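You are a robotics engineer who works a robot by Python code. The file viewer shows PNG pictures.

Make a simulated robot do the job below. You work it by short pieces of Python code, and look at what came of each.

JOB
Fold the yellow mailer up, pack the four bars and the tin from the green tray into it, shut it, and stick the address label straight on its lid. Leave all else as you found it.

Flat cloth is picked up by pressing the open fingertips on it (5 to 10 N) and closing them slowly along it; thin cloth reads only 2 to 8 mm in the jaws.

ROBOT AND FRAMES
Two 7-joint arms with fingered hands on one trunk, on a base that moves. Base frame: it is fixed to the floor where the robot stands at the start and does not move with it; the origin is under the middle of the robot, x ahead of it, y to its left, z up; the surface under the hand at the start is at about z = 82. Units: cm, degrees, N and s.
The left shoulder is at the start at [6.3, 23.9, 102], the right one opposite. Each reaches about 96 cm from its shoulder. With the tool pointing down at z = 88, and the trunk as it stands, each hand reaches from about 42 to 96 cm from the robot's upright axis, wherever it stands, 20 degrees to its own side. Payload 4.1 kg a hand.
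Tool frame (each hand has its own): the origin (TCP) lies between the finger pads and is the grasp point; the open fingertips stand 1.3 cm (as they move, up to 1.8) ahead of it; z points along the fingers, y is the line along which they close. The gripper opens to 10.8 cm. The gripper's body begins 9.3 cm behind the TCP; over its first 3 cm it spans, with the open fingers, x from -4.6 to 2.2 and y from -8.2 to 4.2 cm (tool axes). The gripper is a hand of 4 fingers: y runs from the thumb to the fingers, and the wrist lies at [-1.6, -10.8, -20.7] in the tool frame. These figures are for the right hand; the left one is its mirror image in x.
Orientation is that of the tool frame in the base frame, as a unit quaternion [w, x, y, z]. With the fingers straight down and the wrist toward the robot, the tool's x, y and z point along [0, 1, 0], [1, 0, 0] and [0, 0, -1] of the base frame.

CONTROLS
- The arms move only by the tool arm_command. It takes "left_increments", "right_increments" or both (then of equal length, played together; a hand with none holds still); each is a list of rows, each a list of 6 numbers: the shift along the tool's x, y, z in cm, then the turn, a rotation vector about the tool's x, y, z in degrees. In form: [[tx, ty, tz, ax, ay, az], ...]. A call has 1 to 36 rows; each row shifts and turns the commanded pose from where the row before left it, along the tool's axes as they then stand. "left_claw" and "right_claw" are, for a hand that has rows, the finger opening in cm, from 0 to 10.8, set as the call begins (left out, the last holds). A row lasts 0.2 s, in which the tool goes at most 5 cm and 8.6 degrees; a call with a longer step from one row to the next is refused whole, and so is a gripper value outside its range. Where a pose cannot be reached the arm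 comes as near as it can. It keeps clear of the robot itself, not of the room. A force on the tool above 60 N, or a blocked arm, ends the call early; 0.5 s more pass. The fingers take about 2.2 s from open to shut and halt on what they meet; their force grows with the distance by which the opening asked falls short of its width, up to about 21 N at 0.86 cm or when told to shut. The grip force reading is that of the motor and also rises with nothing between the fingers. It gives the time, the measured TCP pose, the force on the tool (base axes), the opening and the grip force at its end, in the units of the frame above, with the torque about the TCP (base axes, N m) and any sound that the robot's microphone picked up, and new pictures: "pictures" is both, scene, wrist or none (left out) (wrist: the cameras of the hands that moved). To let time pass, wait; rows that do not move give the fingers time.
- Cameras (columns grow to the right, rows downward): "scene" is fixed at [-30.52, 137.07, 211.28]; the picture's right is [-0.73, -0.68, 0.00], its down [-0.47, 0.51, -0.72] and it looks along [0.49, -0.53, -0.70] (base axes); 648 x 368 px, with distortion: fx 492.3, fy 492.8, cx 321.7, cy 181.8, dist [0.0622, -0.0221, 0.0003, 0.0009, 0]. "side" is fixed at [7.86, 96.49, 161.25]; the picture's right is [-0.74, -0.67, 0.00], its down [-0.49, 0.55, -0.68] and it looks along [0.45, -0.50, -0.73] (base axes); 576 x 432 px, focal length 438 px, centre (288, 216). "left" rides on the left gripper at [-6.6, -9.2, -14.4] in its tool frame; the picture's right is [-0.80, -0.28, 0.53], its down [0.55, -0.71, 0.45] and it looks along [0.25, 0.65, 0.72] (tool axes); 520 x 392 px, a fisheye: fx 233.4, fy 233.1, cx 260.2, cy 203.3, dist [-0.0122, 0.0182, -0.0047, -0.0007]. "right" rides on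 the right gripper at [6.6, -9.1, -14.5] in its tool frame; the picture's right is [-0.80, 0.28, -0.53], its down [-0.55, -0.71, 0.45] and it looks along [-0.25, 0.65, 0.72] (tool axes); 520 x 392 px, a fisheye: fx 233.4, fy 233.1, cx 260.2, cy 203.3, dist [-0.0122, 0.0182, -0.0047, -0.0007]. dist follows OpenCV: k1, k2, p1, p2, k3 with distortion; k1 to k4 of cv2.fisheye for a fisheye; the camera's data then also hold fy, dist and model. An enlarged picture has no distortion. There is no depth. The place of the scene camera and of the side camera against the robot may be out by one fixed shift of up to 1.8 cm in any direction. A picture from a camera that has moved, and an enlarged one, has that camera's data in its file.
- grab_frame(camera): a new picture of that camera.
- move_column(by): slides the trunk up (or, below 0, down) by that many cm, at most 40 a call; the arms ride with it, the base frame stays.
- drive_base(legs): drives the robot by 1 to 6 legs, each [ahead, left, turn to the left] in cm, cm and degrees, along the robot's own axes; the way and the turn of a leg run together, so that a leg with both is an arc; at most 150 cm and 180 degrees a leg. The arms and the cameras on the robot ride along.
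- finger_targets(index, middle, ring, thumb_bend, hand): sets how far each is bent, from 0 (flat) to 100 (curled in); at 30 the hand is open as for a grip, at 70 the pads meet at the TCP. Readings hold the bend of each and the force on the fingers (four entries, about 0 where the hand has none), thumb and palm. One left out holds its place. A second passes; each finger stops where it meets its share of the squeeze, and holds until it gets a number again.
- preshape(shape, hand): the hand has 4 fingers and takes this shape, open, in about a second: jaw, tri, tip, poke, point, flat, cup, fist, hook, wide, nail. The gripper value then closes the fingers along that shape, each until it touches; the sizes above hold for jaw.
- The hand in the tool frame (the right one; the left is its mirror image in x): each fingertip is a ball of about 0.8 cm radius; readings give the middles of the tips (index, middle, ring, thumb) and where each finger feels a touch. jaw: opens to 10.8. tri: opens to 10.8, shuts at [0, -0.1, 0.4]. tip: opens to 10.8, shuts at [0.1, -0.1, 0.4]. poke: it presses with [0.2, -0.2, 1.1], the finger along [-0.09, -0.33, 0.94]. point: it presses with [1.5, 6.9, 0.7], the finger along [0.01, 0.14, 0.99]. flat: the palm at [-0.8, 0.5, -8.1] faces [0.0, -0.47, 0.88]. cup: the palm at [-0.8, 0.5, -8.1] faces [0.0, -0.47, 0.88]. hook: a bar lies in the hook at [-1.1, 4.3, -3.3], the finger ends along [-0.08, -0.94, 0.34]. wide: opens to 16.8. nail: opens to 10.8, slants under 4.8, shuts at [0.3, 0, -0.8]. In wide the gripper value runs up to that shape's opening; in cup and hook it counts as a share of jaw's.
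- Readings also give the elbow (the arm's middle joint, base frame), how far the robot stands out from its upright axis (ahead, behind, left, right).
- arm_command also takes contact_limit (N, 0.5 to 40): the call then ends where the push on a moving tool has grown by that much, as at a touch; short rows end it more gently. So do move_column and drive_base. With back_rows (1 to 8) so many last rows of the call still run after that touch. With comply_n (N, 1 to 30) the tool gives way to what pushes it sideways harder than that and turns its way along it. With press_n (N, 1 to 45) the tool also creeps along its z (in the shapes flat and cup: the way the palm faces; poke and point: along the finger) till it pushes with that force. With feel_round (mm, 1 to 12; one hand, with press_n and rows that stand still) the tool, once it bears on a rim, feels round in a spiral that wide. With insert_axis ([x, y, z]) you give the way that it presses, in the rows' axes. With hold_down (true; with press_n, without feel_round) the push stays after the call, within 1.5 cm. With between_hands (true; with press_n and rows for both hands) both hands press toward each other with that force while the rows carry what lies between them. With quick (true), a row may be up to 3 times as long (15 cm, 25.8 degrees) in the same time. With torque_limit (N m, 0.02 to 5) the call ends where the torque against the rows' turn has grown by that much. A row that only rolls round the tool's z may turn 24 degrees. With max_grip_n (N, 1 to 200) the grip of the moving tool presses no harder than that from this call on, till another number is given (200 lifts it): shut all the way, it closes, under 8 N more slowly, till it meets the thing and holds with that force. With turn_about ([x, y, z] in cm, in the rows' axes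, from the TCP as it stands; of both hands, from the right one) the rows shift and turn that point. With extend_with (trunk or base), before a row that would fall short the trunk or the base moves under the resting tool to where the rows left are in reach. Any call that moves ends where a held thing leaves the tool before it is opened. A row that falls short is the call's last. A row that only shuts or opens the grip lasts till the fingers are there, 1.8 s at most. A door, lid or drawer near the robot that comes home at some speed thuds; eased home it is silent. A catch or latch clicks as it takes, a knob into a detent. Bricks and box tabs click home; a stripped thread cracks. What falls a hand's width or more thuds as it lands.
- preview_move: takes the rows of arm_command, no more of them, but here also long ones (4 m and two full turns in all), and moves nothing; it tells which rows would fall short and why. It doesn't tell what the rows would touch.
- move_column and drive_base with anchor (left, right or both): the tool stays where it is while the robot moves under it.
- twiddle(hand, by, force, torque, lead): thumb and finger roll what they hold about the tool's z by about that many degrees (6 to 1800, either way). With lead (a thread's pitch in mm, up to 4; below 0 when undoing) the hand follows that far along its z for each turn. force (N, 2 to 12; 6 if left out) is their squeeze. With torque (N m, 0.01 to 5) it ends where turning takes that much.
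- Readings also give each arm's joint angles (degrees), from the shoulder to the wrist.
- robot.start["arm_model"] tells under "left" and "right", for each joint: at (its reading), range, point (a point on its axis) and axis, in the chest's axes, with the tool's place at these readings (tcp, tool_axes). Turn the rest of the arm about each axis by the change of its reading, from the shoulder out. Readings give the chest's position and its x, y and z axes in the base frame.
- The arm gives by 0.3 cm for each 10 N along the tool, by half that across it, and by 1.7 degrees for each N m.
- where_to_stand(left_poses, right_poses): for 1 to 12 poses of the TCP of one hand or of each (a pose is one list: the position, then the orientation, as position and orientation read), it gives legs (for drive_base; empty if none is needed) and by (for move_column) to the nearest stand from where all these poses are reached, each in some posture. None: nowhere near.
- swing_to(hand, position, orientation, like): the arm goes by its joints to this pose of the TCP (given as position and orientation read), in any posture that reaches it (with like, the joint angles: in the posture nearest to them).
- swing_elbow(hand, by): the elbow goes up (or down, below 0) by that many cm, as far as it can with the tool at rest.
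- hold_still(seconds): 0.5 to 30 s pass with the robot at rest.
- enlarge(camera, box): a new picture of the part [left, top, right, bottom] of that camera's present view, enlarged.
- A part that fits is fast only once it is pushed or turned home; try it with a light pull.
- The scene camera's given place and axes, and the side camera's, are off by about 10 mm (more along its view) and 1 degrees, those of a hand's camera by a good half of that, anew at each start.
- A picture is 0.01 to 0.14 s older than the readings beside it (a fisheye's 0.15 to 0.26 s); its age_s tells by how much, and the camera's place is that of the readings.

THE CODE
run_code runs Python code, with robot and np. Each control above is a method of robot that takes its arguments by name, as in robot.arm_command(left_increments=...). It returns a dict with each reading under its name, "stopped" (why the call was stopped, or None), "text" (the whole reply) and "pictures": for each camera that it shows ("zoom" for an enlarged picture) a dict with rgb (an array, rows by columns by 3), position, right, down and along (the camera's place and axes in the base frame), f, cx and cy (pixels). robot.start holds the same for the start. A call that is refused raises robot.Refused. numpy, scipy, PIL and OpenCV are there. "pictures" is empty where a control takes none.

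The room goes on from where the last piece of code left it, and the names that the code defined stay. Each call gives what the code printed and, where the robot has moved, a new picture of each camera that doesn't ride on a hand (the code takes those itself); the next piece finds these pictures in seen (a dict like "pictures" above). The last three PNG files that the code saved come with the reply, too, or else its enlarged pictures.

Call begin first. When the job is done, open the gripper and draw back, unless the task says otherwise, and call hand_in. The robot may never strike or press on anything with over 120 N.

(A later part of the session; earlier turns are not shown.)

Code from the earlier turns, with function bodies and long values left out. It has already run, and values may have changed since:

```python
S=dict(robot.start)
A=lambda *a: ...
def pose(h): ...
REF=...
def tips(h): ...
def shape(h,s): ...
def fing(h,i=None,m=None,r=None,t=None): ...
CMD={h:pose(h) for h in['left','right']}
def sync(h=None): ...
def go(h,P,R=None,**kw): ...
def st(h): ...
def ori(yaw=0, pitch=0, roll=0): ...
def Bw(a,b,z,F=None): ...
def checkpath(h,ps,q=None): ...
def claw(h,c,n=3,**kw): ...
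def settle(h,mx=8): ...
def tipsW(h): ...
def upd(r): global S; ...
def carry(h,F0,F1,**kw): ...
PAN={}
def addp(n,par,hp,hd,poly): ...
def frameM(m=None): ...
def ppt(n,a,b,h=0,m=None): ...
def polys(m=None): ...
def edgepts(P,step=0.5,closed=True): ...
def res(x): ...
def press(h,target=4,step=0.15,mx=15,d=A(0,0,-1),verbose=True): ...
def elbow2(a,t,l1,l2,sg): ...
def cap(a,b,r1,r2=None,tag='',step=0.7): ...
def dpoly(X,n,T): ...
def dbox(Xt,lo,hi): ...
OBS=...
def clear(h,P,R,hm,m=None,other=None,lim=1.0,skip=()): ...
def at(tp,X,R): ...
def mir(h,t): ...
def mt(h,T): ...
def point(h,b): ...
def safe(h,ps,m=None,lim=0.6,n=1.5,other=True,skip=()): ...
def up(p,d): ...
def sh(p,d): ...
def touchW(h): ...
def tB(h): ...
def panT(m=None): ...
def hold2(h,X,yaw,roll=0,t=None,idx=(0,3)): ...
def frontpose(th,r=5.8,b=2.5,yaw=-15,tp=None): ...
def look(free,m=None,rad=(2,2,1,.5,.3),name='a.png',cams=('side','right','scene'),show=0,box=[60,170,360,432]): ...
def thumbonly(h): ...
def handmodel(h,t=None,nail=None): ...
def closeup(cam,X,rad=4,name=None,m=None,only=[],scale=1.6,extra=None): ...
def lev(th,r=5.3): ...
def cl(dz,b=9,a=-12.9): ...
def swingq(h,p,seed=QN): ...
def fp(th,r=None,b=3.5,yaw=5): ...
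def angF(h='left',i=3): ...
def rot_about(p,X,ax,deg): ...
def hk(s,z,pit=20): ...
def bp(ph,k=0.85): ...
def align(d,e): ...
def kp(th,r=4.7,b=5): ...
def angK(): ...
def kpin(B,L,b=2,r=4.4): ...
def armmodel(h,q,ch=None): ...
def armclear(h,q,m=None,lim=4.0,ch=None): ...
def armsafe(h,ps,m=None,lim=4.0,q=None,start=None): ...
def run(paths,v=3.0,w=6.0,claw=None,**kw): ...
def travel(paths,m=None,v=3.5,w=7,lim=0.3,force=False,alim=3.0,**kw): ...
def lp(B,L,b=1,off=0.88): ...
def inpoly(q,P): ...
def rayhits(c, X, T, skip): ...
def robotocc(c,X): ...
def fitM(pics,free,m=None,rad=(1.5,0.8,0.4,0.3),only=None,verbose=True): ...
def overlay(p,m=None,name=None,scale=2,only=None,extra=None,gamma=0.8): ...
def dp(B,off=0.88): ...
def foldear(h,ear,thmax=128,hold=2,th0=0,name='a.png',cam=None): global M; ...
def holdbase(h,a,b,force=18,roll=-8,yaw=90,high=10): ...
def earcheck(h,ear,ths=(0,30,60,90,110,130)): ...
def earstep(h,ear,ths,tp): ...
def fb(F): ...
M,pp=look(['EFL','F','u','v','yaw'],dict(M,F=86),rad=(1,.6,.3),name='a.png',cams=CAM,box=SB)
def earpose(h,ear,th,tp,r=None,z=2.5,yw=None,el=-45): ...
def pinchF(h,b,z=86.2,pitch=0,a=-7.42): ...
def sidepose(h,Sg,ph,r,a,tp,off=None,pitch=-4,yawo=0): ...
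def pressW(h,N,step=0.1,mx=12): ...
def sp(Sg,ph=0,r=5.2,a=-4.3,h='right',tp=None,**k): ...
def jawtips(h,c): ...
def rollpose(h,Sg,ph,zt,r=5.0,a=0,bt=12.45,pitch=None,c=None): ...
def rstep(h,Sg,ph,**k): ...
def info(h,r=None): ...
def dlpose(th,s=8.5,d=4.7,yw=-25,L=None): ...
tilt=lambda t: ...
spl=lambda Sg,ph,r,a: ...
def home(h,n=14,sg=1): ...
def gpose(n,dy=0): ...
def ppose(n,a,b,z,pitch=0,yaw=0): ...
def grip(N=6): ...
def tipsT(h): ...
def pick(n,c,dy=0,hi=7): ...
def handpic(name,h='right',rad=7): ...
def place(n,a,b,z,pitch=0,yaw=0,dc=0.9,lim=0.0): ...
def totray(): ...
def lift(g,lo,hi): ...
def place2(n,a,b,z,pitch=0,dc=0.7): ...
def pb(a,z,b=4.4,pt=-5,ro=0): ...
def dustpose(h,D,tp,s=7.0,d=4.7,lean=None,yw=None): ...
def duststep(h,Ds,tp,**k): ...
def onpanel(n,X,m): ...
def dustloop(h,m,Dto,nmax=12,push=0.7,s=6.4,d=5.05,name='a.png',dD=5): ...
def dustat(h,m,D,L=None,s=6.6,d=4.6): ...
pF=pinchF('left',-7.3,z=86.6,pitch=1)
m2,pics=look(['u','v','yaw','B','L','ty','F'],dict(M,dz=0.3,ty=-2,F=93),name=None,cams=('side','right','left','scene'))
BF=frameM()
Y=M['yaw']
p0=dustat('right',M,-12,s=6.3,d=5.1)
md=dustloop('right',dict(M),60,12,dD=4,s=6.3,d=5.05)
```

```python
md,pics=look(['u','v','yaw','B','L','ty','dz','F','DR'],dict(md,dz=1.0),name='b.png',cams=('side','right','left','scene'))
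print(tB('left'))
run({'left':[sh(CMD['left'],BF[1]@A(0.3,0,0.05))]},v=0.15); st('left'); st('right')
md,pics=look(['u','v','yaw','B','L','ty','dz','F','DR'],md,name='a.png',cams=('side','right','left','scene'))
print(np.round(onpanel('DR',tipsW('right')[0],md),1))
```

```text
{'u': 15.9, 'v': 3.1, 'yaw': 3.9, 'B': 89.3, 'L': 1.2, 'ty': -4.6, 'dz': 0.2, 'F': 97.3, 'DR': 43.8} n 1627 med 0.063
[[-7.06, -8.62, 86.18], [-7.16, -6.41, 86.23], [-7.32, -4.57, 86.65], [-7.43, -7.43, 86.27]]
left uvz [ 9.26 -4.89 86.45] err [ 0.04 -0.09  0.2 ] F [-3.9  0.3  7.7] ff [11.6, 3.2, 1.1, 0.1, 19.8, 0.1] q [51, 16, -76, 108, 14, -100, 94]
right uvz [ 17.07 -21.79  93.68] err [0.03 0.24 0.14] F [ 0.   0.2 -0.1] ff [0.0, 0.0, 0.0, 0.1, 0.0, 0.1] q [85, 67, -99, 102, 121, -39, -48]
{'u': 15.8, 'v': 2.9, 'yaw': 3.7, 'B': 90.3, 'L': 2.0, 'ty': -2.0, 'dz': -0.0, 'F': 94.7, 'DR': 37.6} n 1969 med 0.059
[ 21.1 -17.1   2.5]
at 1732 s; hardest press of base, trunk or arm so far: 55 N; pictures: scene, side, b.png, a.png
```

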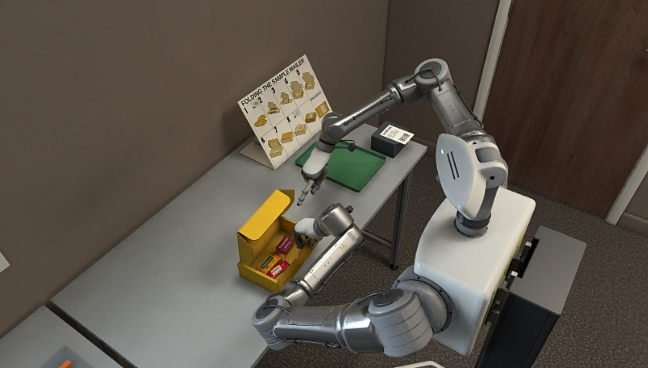

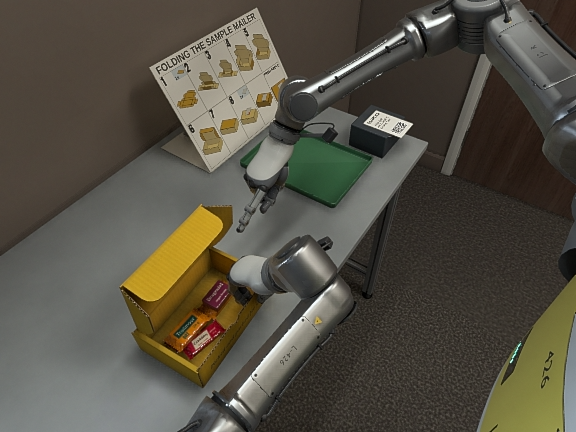

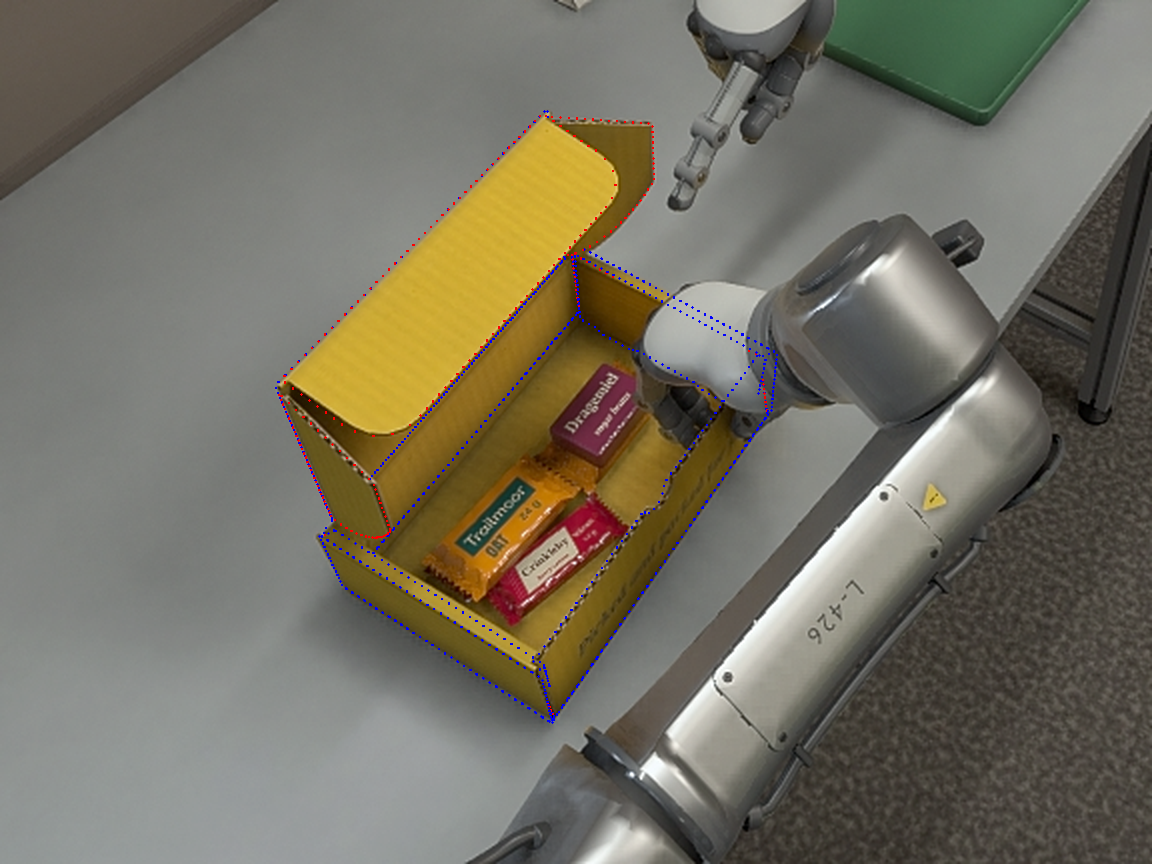

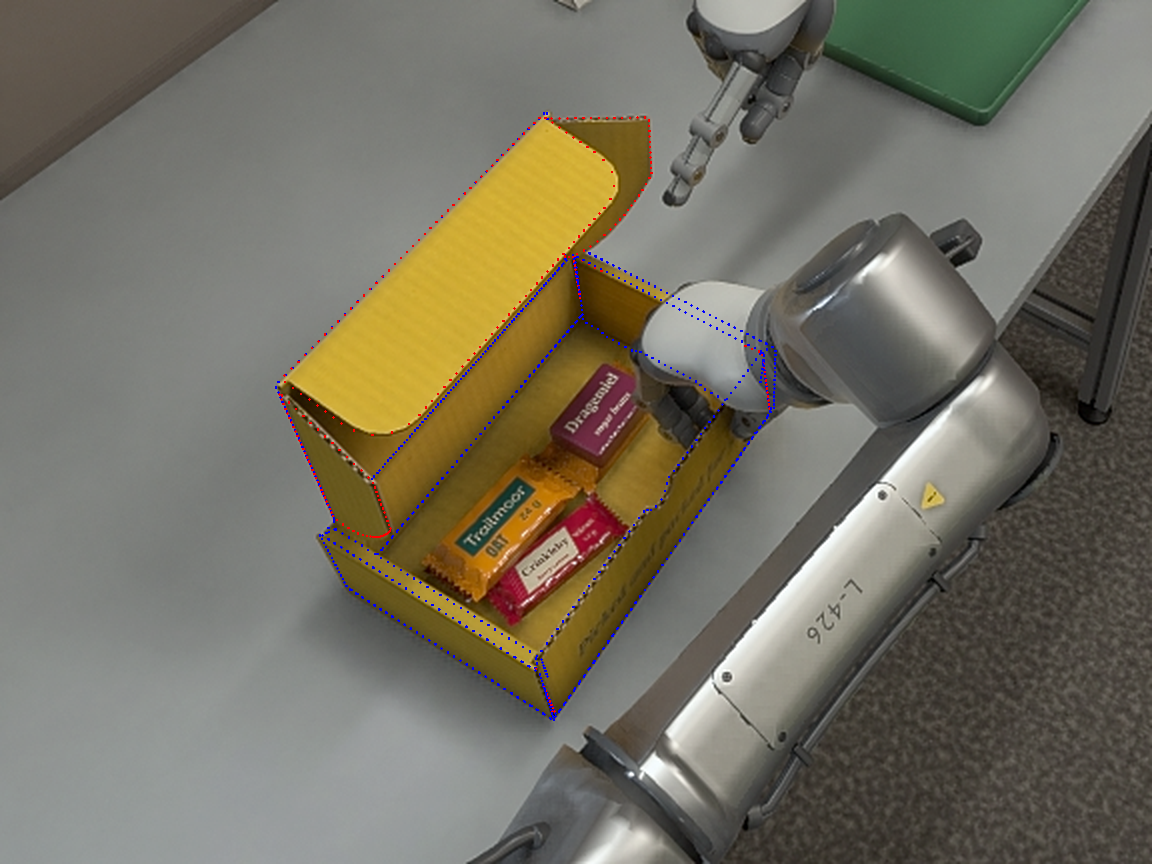

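```python
run({'left':[sh(CMD['left'],BF[1]@A(-0.15,0,0))]}); pressW('left',9)
m2,pics=look(['u','v','yaw','B','L','ty','F','DR','DL'],dict(md,dz=0.3,ty=-1,F=93),name=None,cams=('side','right','left','scene')); M.update(m2); BF=frameM(); Y=M['yaw']
p0=dustat('right',M,M['DR']-10,s=6.3,d=4.8)
c0=CMD['right']
travel({'right':[sh(c0,BF[1]@A(0,-4.5,0)),sh(p0,BF[1]@A(0,-3.5,0)),p0]},v=2,lim=0.1)
md=dustloop('right',dict(M),75,8,dD=7,s=6.3,d=4.7,push=0.6)
```

```text
pressW left [-1.97  0.83  9.8 ] [13.6, 5.5, 1.5, 0.0, 20.1, 0.0] [ 9.08 -4.8  86.05]
{'u': 15.7, 'v': 3.0, 'yaw': 3.7, 'B': 91.3, 'L': 2.4, 'ty': -0.7, 'F': 92.8, 'DR': 37.5, 'DL': 84.9} n 1858 med 0.08
{'yaw': 3.8, 'ty': -0.0, 'B': 92.8, 'L': 3.1, 'DR': 45.7} tip s,d,h [ 6.7  3.9 -1.3] 1.4 [-3.4, 2.5, 9.3]
{'yaw': 3.6, 'ty': -0.7, 'B': 91.2, 'L': 7.9, 'DR': 57.3} tip s,d,h [ 6.5  4.2 -1.1] 1.6 [-2.5, 1.0, 7.4]
{'yaw': 3.7, 'ty': 0.3, 'B': 91.6, 'L': 6.2, 'DR': 71.9} tip s,d,h [ 6.5  5.1 -1. ] 2.0 [-1.4, 2.0, 6.7]
{'yaw': 3.7, 'ty': -0.3, 'B': 91.1, 'L': 4.4, 'DR': 73.7} tip s,d,h [ 5.7  4.5 -1.1] 1.3 [-2.3, 2.2, 6.6]
at 1748 s; hardest press of base, trunk or arm so far: 55 N; pictures: scene, side, a.png
```

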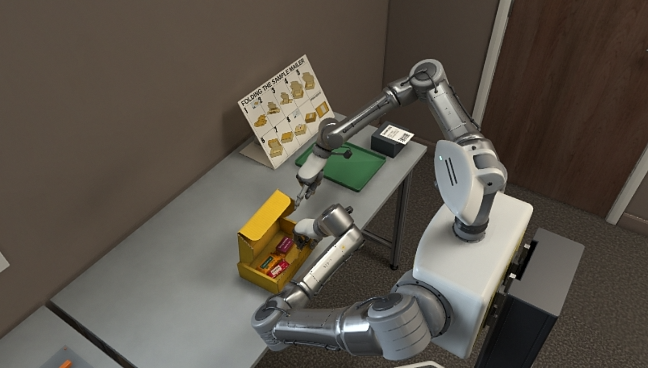

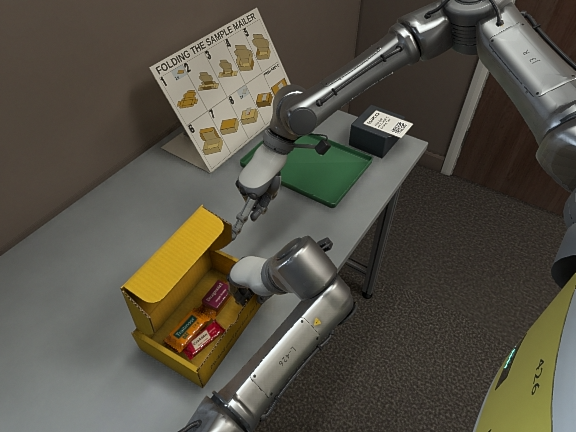

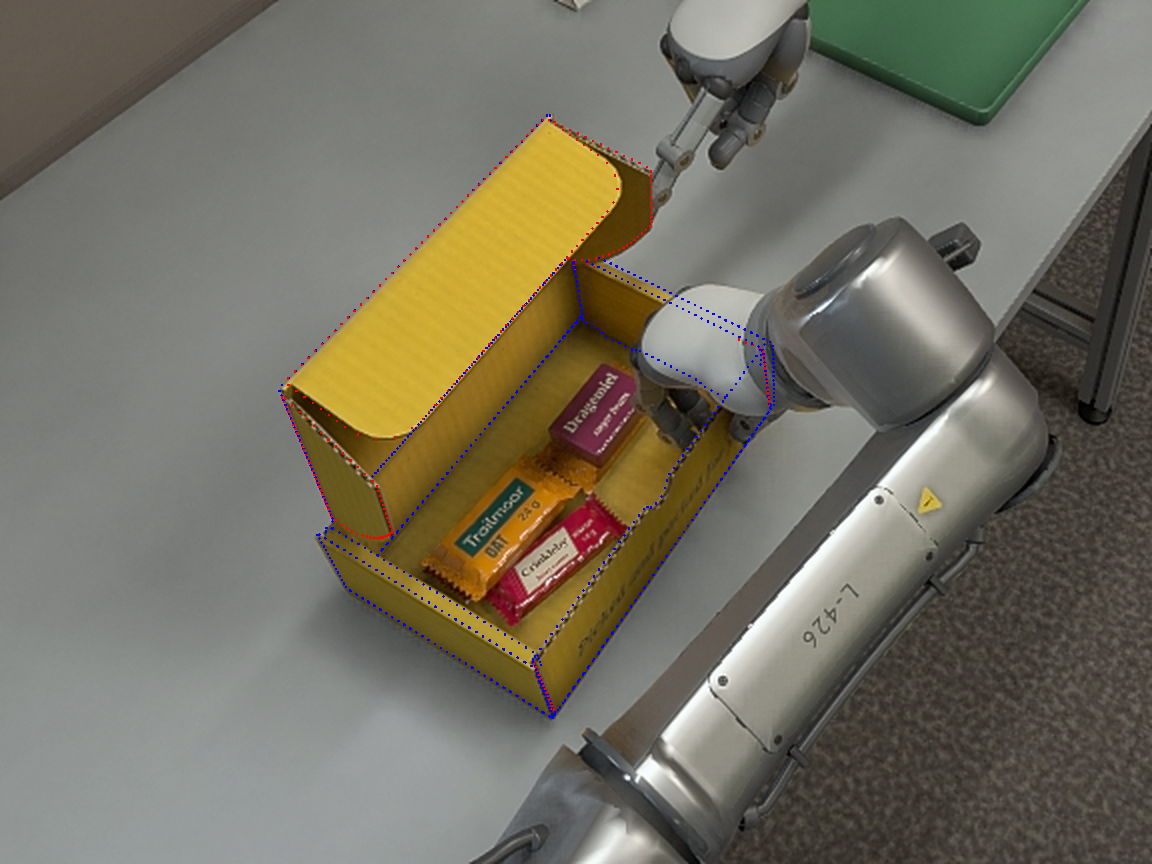

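```python
md=dustloop('right',md,125,12,push=0.55,d=4.5,s=6.6,dD=8,name='b.png')
run({'right':[dustat('right',md,D,L) for D,L in[(112,md['L']),(98,md['L']+1),(84,md['L']+2),(72,md['L']+2)]]},v=0.9,w=4)
go('right',CMD['right'][0]+BF[1]@A(0,-3,0))
m2,pics=look(['u','v','yaw','B','L','DR','DL','ty','K','F'],dict(md,DR=88),name='a.png',cams=('side','right','left','scene')); M.update(m2); BF=frameM(); Y=M['yaw']
overlay(pics[2],M,'c.png');
```

```text
{'yaw': 3.6, 'ty': 0.0, 'B': 92.3, 'L': -1.2, 'DR': 80.7} tip s,d,h [ 6.5  4.4 -1. ] 1.8 [-0.4, 1.8, 5.6]
{'yaw': 3.8, 'ty': -0.5, 'B': 89.6, 'L': 3.1, 'DR': 99.6} tip s,d,h [ 7.2  4.9 -0.8] 1.7 [0.3, 3.2, 5.8]
{'yaw': 3.4, 'ty': 0.2, 'B': 89.6, 'L': -1.8, 'DR': 110.5} tip s,d,h [ 6.5  5.  -1. ] 1.8 [0.7, 3.9, 3.7]
{'yaw': 3.6, 'ty': -0.7, 'B': 90.1, 'L': -0.5, 'DR': 102.3} tip s,d,h [ 5.9  3.5 -0.8] 1.6 [0.0, 0.4, 4.9]
{'yaw': 4.0, 'ty': -0.9, 'B': 91.1, 'L': -1.8, 'DR': 105.1} tip s,d,h [ 6.3  3.9 -0.8] 1.5 [0.7, 1.1, 3.9]
{'yaw': 4.0, 'ty': -1.2, 'B': 91.0, 'L': -2.8, 'DR': 117.7} tip s,d,h [ 7.1  4.9 -0.9] 1.3 [0.9, 0.7, 4.8]
{'yaw': 3.9, 'ty': -0.6, 'B': 90.5, 'L': -1.2, 'DR': 123.3} tip s,d,h [ 6.5  4.8 -1. ] 1.8 [0.7, 0.4, 4.0]
{'yaw': 3.8, 'ty': -0.6, 'B': 85.5, 'L': 1.3, 'DR': 121.9} tip s,d,h [ 6.   5.2 -0.9] 1.4 [0.4, 0.5, 5.2]
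{'yaw': 4.0, 'ty': -0.4, 'B': 86.9, 'L': -6.7, 'DR': 124.2} tip s,d,h [ 6.2  4.4 -1. ] 1.4 [1.3, -0.3, 4.5]
{'u': 15.7, 'v': 2.9, 'yaw': 4.6, 'B': 83.1, 'L': 3.2, 'DR': 94.6, 'DL': 84.2, 'ty': 0.2, 'K': 101.5, 'F': 91.9} n 2081 med 0.09
at 1764 s; hardest press of base, trunk or arm so far: 55 N; pictures: scene, side, b.png, a.png, c.png
```

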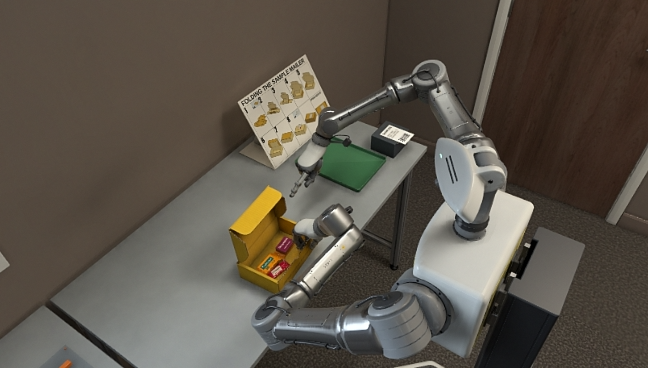

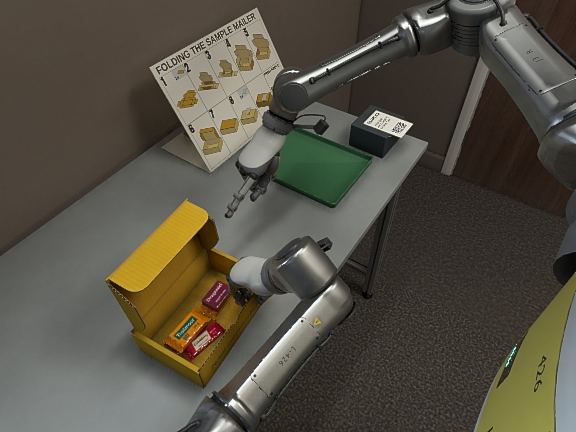

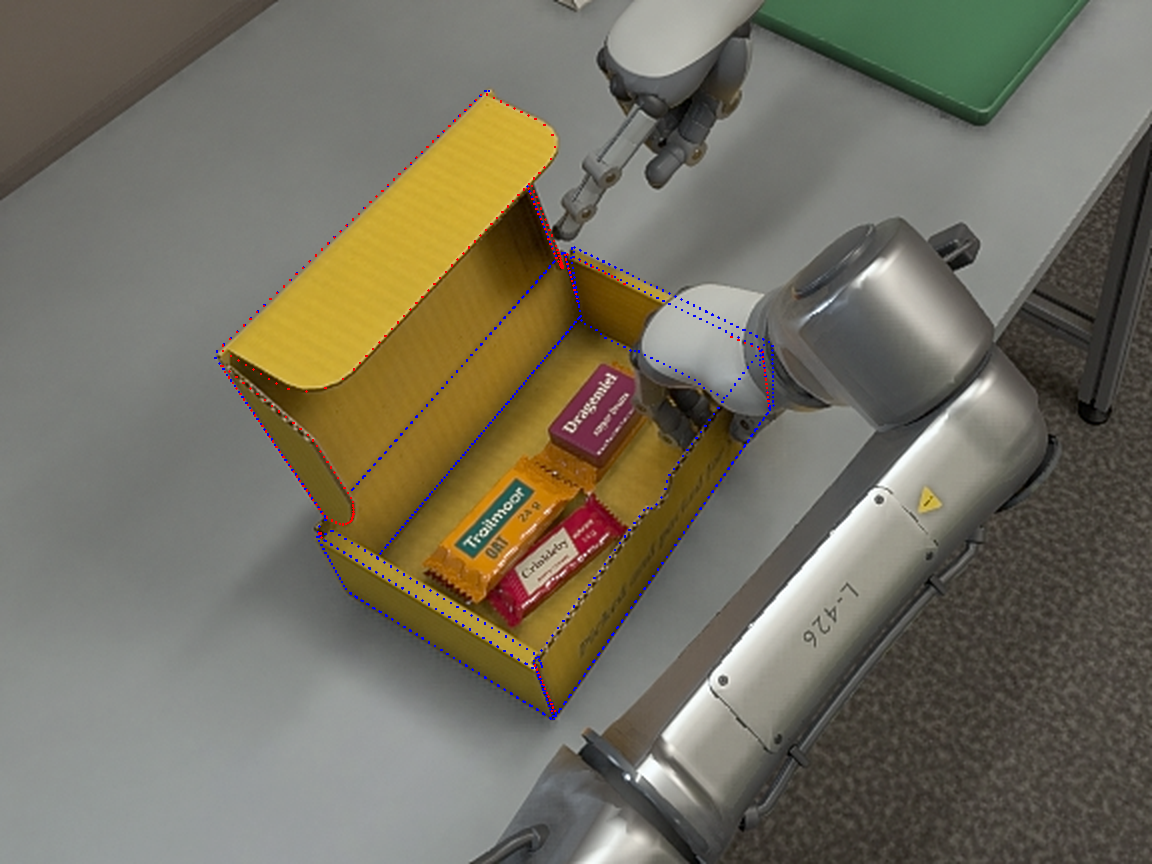

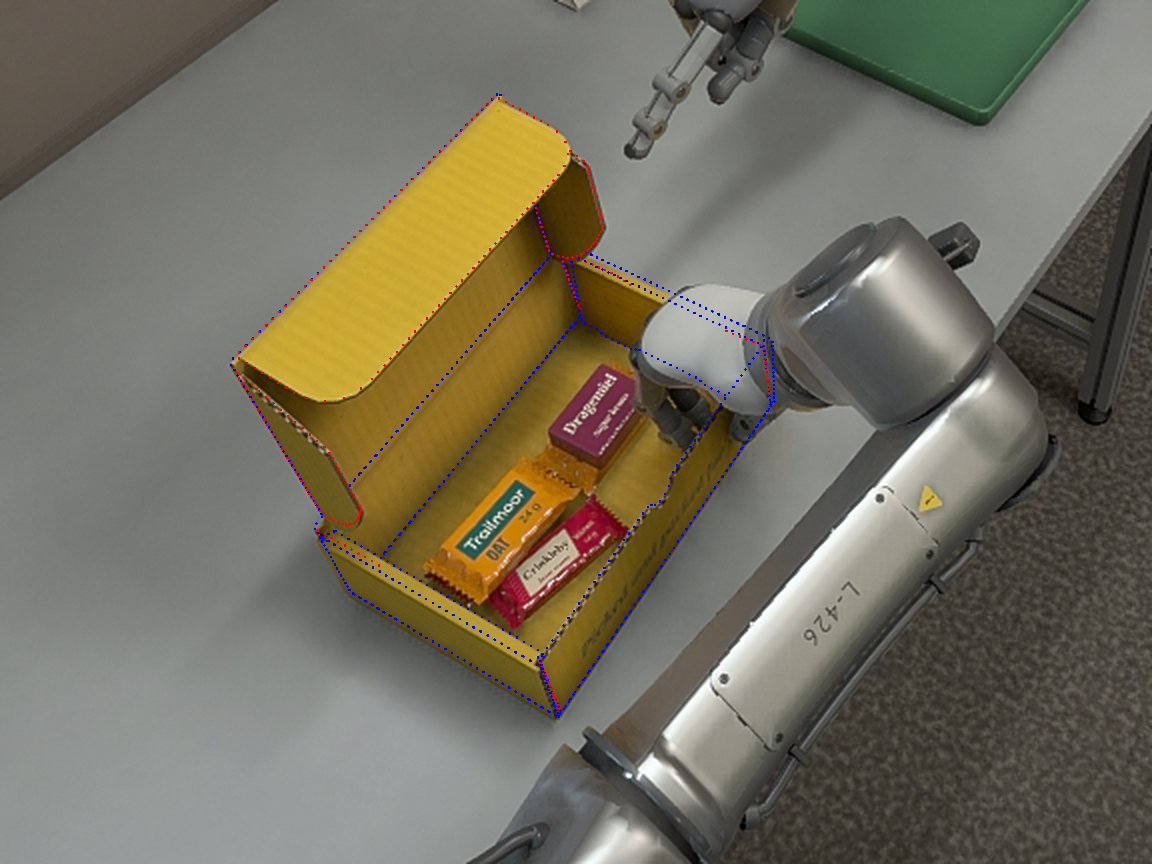

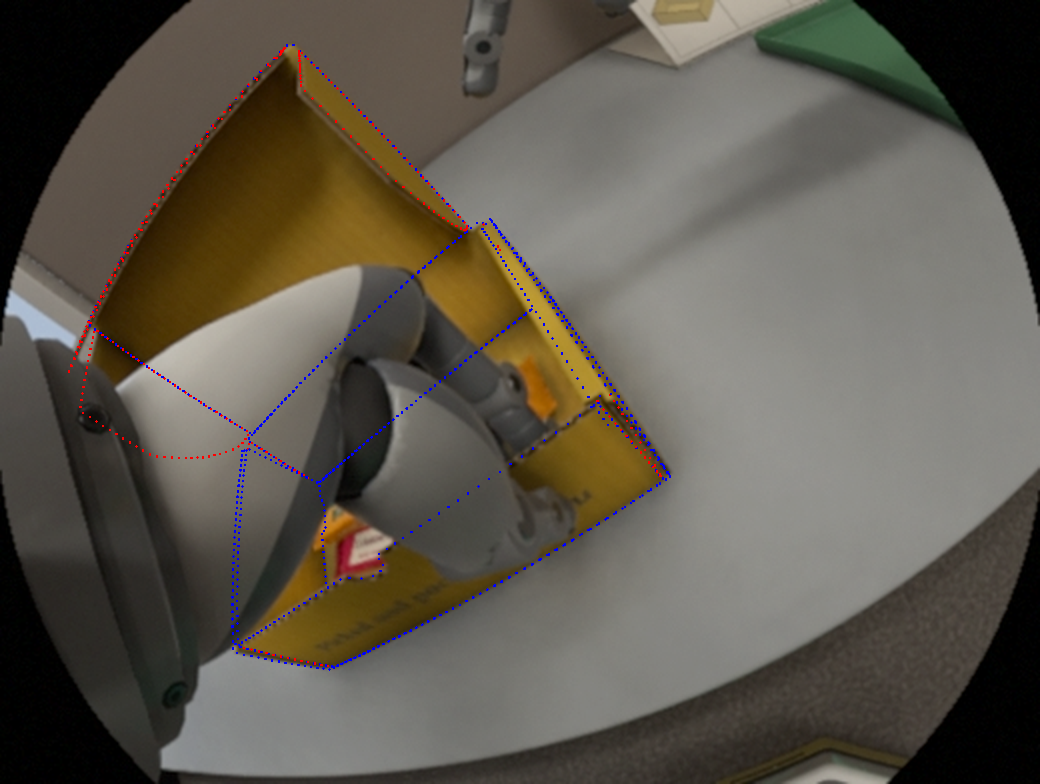

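```python
go('left',CMD['left'][0]+A(0,0,0.2)); claw('left',3.5,n=5); settle('left'); sync('left')
p0=CMD['left']
travel({'left':[up(p0,4),up(sh(p0,BF[1]@A(-1.5,0,0)),8),(Bw(-13,8,97),ori(Y-10,0)),(Bw(-8,27,96),ori(Y,0,-20))]},lim=0.0)
shape('left','wide'); claw('left',16.8); settle('left'); print(tips('left'),S['left_opening'])
m2,pics=look(['u','v','yaw','B','L','DR','DL','K','F','dz'],dict(M,ty=0),name='a.png',cams=('side','right','left','scene')); M.update(m2); BF=frameM(); Y=M['yaw']
print(BF[1].T@ori(Y,0,-55))
```

```text
[[-0.87  9.08 -1.91]
 [ 0.91  9.23 -1.94]
 [ 2.77  9.15 -2.3 ]
 [ 1.01 -8.99 -1.57]] 16.63
{'u': 15.6, 'v': 3.1, 'yaw': 4.3, 'B': 85.6, 'L': -1.0, 'DR': 93.3, 'DL': 85.1, 'K': 102.9, 'F': 92.7, 'dz': 0.1} n 2685 med 0.078
[[ 6.34247087e-18  1.00000000e+00 -4.73523284e-18]
 [ 5.73576436e-01  9.24755439e-18 -8.19152044e-01]
 [-8.19152044e-01  0.00000000e+00 -5.73576436e-01]]
at 1774 s; hardest press of base, trunk or arm so far: 55 N; pictures: scene, side, a.png
```

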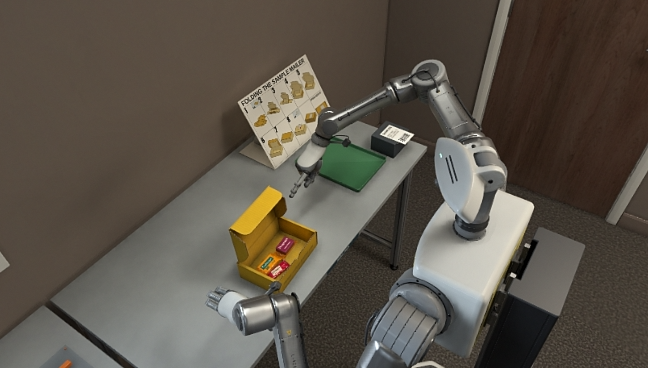

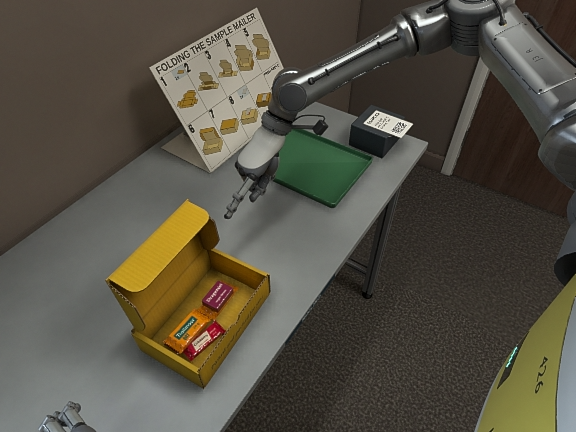

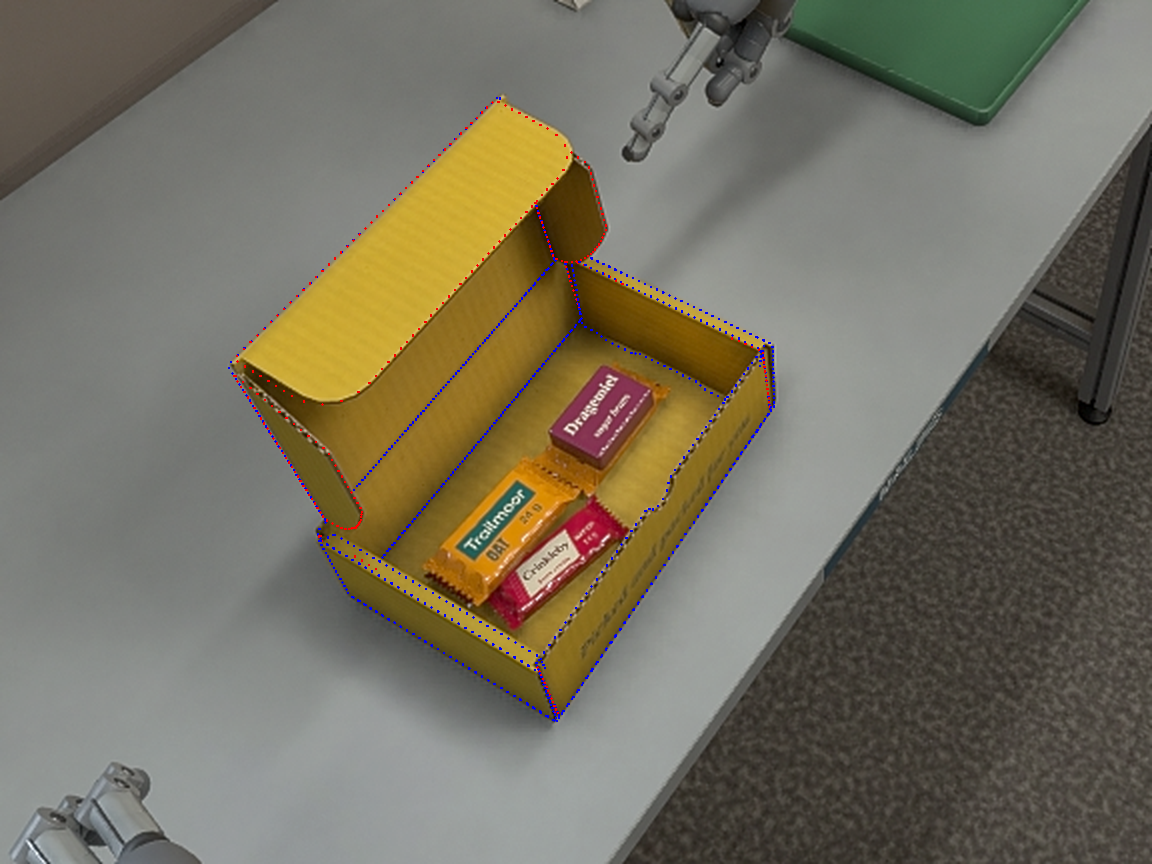

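```python
import inspect
m,pp=look([],M,name=None,cams=('side','scene','left','right'))
overlay(pp[0],M,'a.png',1.6); overlay(pp[2],M,'b.png',2); overlay(pp[3],M,'c.png',2)
for h in['left','right']: st(h); print(tips(h))
print(polys(M)['DL']-0, DIM if 'DIM' in globals() else None)
```

```text
left uvz [ 5.66 28.94 96.04] err [ 0.15 -0.25  0.04] F [-0.3  0.1 -0.1] ff [0.0, 0.1, 0.0, 0.1, 0.0, 0.1] q [8, 31, -5, 141, 33, -96, 46]
[[-0.87  9.08 -1.91]
 [ 0.91  9.23 -1.94]
 [ 2.77  9.15 -2.3 ]
 [ 1.01 -8.99 -1.57]]
right uvz [ 19.9  -22.88  94.43] err [-0.06  0.11  0.05] F [0.4 0.9 1.4] ff [0.0, 0.0, 0.1, 0.0, 0.0, 0.0] q [87, 66, -99, 97, 124, -40, -46]
[[ 1.3  10.42 -2.58]
 [-1.11 -0.76 -6.26]
 [-2.71 -1.1  -6.81]
 [ 1.04  3.62 -2.8 ]]
[[ 54.04357553  87.2318785   89.33924189]
 [ 55.28740028  87.50624116 102.82924282]
 [ 49.27038355  86.700277   101.29108435]
 [ 48.77468955  86.5909369   95.91499542]
 [ 49.58743919  86.6818625   93.92975725]
 [ 50.43690689  86.78088737  92.3427479 ]
 [ 51.32309267  86.88801151  91.15396735]
 [ 52.22763748  86.99918528  90.16430121]
 [ 53.07477408  87.10653101  89.63200761]] None
at 1774 s; hardest press of base, trunk or arm so far: 55 N; pictures: a.png, b.png, c.png
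```

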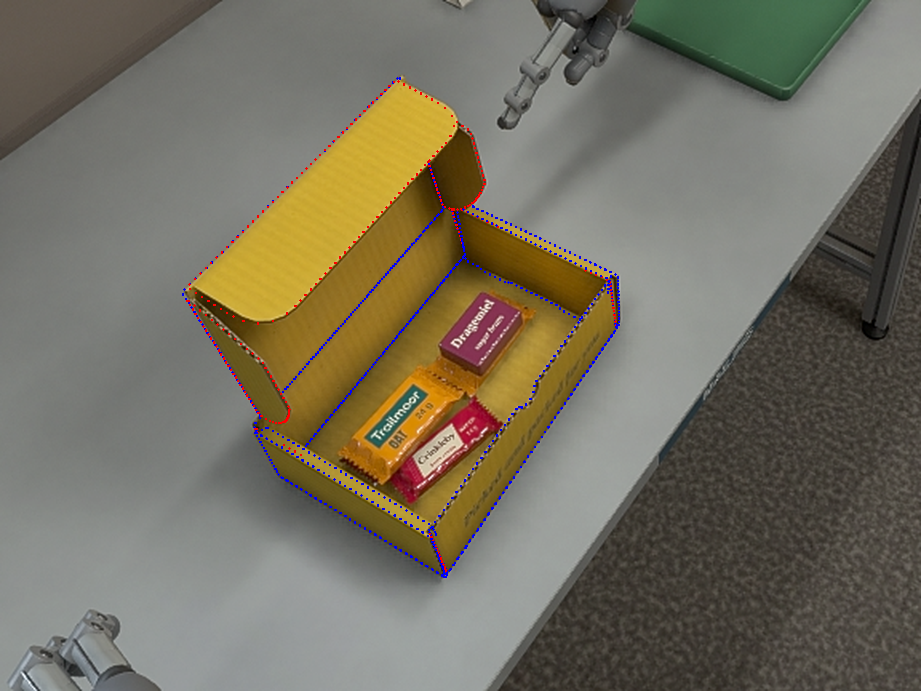

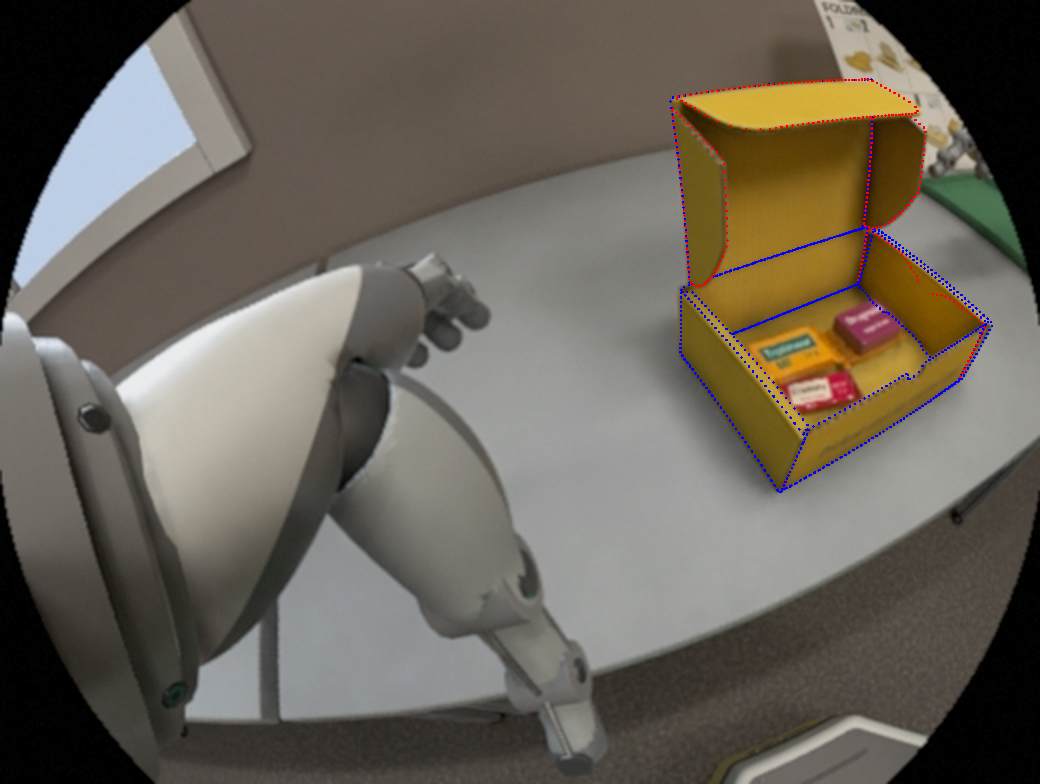

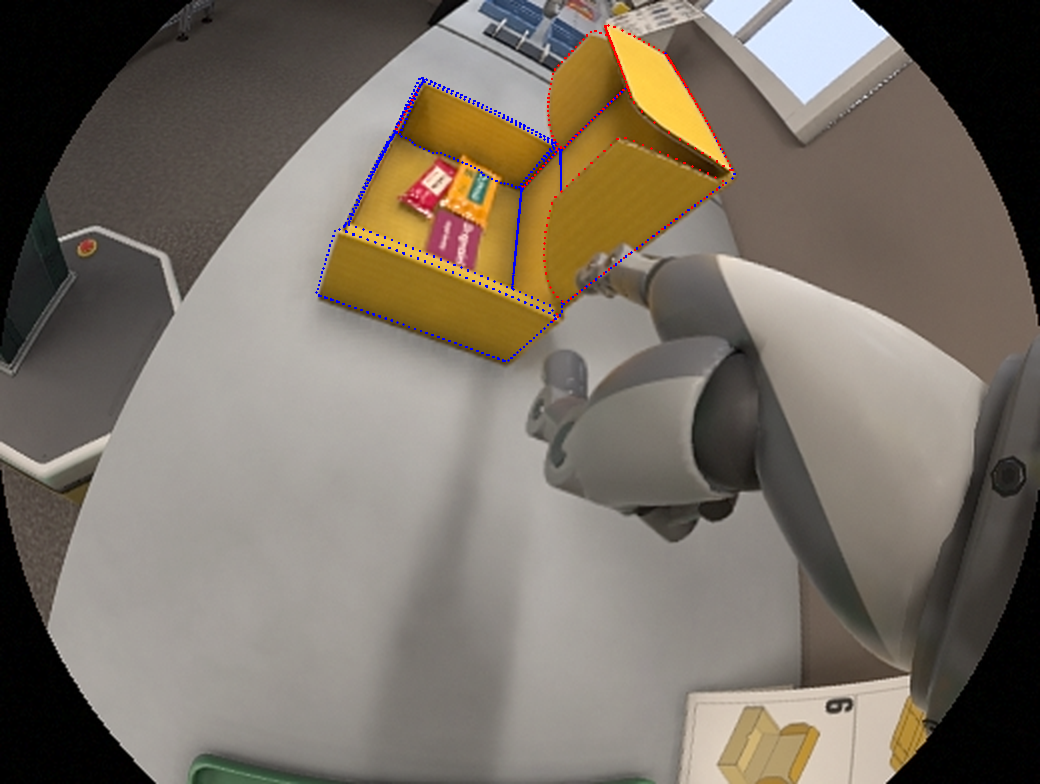

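```python
print(REF.keys() if isinstance(REF,dict) else type(REF))
for k,v in REF.items():
    try: print(k, np.asarray(v['rgb']).shape if isinstance(v,dict) else np.asarray(v).shape)
    except Exception as e: print(k,e)
for n,(par,hp,hd,poly) in PAN.items(): print(n,par,np.round(hp,2) if hp is not None else None,hd,np.round(poly,2).tolist())
print(OBS)
```

```text
dict_keys(['side', 'scene', 'sidez', 'blank', 'tray'])
side (432, 576, 3)
scene (368, 648, 3)
sidez (432, 576, 3)
blank (432, 576, 3)
tray (432, 576, 3)
base None [0. 0. 0.] [1. 0. 0.] [[-7.45, -11.55, 0.0], [-7.45, 11.55, 0.0], [7.45, 11.55, 0.0], [7.45, -11.55, 0.0]]
F base [-7.45  0.    0.  ] [0. 1. 0.] [[-7.45, -11.25, 0.0], [-7.45, 11.25, 0.0], [-14.25, 11.25, 0.0], [-14.25, 1.02, 0.0], [-13.74, 0.88, 0.0], [-13.37, 0.51, 0.0], [-13.23, 0.0, 0.0], [-13.37, -0.51, 0.0], [-13.74, -0.88, 0.0], [-14.25, -1.02, 0.0], [-14.25, -11.25, 0.0]]
B base [7.45 0.   0.  ] [ 0. -1.  0.] [[7.45, -11.25, 0.0], [7.45, 11.25, 0.0], [14.25, 11.25, 0.0], [14.25, -11.25, 0.0]]
L B [14.25  0.    0.  ] [ 0. -1.  0.] [[14.25, -10.5, 0.0], [14.25, 10.5, 0.0], [28.75, 10.5, 0.0], [28.75, -10.5, 0.0]]
K L [28.75  0.    0.  ] [ 0. -1.  0.] [[28.75, -10.1, 0.0], [28.75, 10.1, 0.0], [32.65, 10.1, 0.0], [33.53, 9.92, 0.0], [34.28, 9.43, 0.0], [34.77, 8.68, 0.0], [34.95, 7.8, 0.0], [34.95, -7.8, 0.0], [34.77, -8.68, 0.0], [34.28, -9.43, 0.0], [33.53, -9.92, 0.0], [32.65, -10.1, 0.0]]
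EFL F [ 0.   11.25  0.  ] [1. 0. 0.] [[-7.75, 11.25, 0.0], [-14.05, 11.25, 0.0], [-13.75, 15.7, 0.0], [-12.45, 18.3, 0.0], [-8.1, 18.3, 0.0], [-7.75, 17.9, 0.0]]
EBL B [ 0.   11.25  0.  ] [1. 0. 0.] [[7.75, 11.25, 0.0], [14.05, 11.25, 0.0], [13.75, 15.7, 0.0], [12.45, 18.3, 0.0], [8.1, 18.3, 0.0], [7.75, 17.9, 0.0]]
SL base [ 0.   11.55  0.  ] [1. 0. 0.] [[-7.55, 11.55, 0.0], [7.55, 11.55, 0.0], [7.55, 18.45, 0.0], [-7.55, 18.45, 0.0]]
TL SL [ 0.   18.45  0.  ] [1. 0. 0.] [[-7.15, 18.45, 0.0], [7.15, 18.45, 0.0], [7.15, 19.1, 0.0], [-7.15, 19.1, 0.0]]
IL TL [ 0.  19.1  0. ] [1. 0. 0.] [[-7.15, 19.1, 0.0], [7.15, 19.1, 0.0], [6.85, 25.65, 0.0], [5.4, 25.65, 0.0], [5.2, 26.0, 0.0], [2.65, 26.0, 0.0], [2.45, 25.65, 0.0], [-2.45, 25.65, 0.0], [-2.65, 26.0, 0.0], [-5.2, 26.0, 0.0], [-5.4, 25.65, 0.0], [-6.85, 25.65, 0.0]]
DL L [ 0.  10.5  0. ] [1. 0. 0.] [[14.55, 10.5, 0.0], [28.1, 10.5, 0.0], [26.0, 16.4, 0.0], [20.6, 16.4, 0.0], [18.7, 15.4, 0.0], [17.2, 14.4, 0.0], [16.1, 13.4, 0.0], [15.2, 12.4, 0.0], [14.75, 11.5, 0.0]]
EFR F [  0.   -11.25   0.  ] [-1.  0.  0.] [[-7.75, -11.25, 0.0], [-14.05, -11.25, 0.0], [-13.75, -15.7, 0.0], [-12.45, -18.3, 0.0], [-8.1, -18.3, 0.0], [-7.75, -17.9, 0.0]]
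EBR B [  0.   -11.25   0.  ] [-1.  0.  0.] [[7.75, -11.25, 0.0], [14.05, -11.25, 0.0], [13.75, -15.7, 0.0], [12.45, -18.3, 0.0], [8.1, -18.3, 0.0], [7.75, -17.9, 0.0]]
SR base [  0.   -11.55   0.  ] [-1.  0.  0.] [[-7.55, -11.55, 0.0], [7.55, -11.55, 0.0], [7.55, -18.45, 0.0], [-7.55, -18.45, 0.0]]
TR SR [  0.   -18.45   0.  ] [-1.  0.  0.] [[-7.15, -18.45, 0.0], [7.15, -18.45, 0.0], [7.15, -19.1, 0.0], [-7.15, -19.1, 0.0]]
IR TR [  0.  -19.1   0. ] [-1.  0.  0.] [[-7.15, -19.1, 0.0], [7.15, -19.1, 0.0], [6.85, -25.65, 0.0], [5.4, -25.65, 0.0], [5.2, -26.0, 0.0], [2.65, -26.0, 0.0], [2.45, -25.65, 0.0], [-2.45, -25.65, 0.0], [-2.65, -26.0, 0.0], [-5.2, -26.0, 0.0], [-5.4, -25.65, 0.0], [-6.85, -25.65, 0.0]]
DR L [  0.  -10.5   0. ] [-1.  0.  0.] [[14.55, -10.5, 0.0], [28.1, -10.5, 0.0], [26.0, -16.4, 0.0], [20.6, -16.4, 0.0], [18.7, -15.4, 0.0], [17.2, -14.4, 0.0], [16.1, -13.4, 0.0], [15.2, -12.4, 0.0], [14.75, -11.5, 0.0]]
{'table': ((0.2, -78, 70), (64, 130, 82.05)), 'board': ((43, -78, 80), (64, -31, 113)), 'printer': ((9, -82, 80), (29, -61.5, 92)), 'wall': ((62, -200, 0), (90, 200, 300)), 'trayfloor': ((9.8, -60, 80), (39.95, -37.7, 82.3)), 'trayL': ((9.8, -38.1, 80), (39.95, -37.7, 84.0)), 'trayR': ((9.8, -60, 80), (39.95, -59.6, 84.0)), 'trayF': ((9.8, -60, 80), (10.2, -37.7, 84.0)), 'trayB': ((39.5, -60, 80), (39.95, -37.7, 84.0))}
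at 1774 s; hardest press of base, trunk or arm so far: 55 N; pictures: none, as the robot has not moved
```

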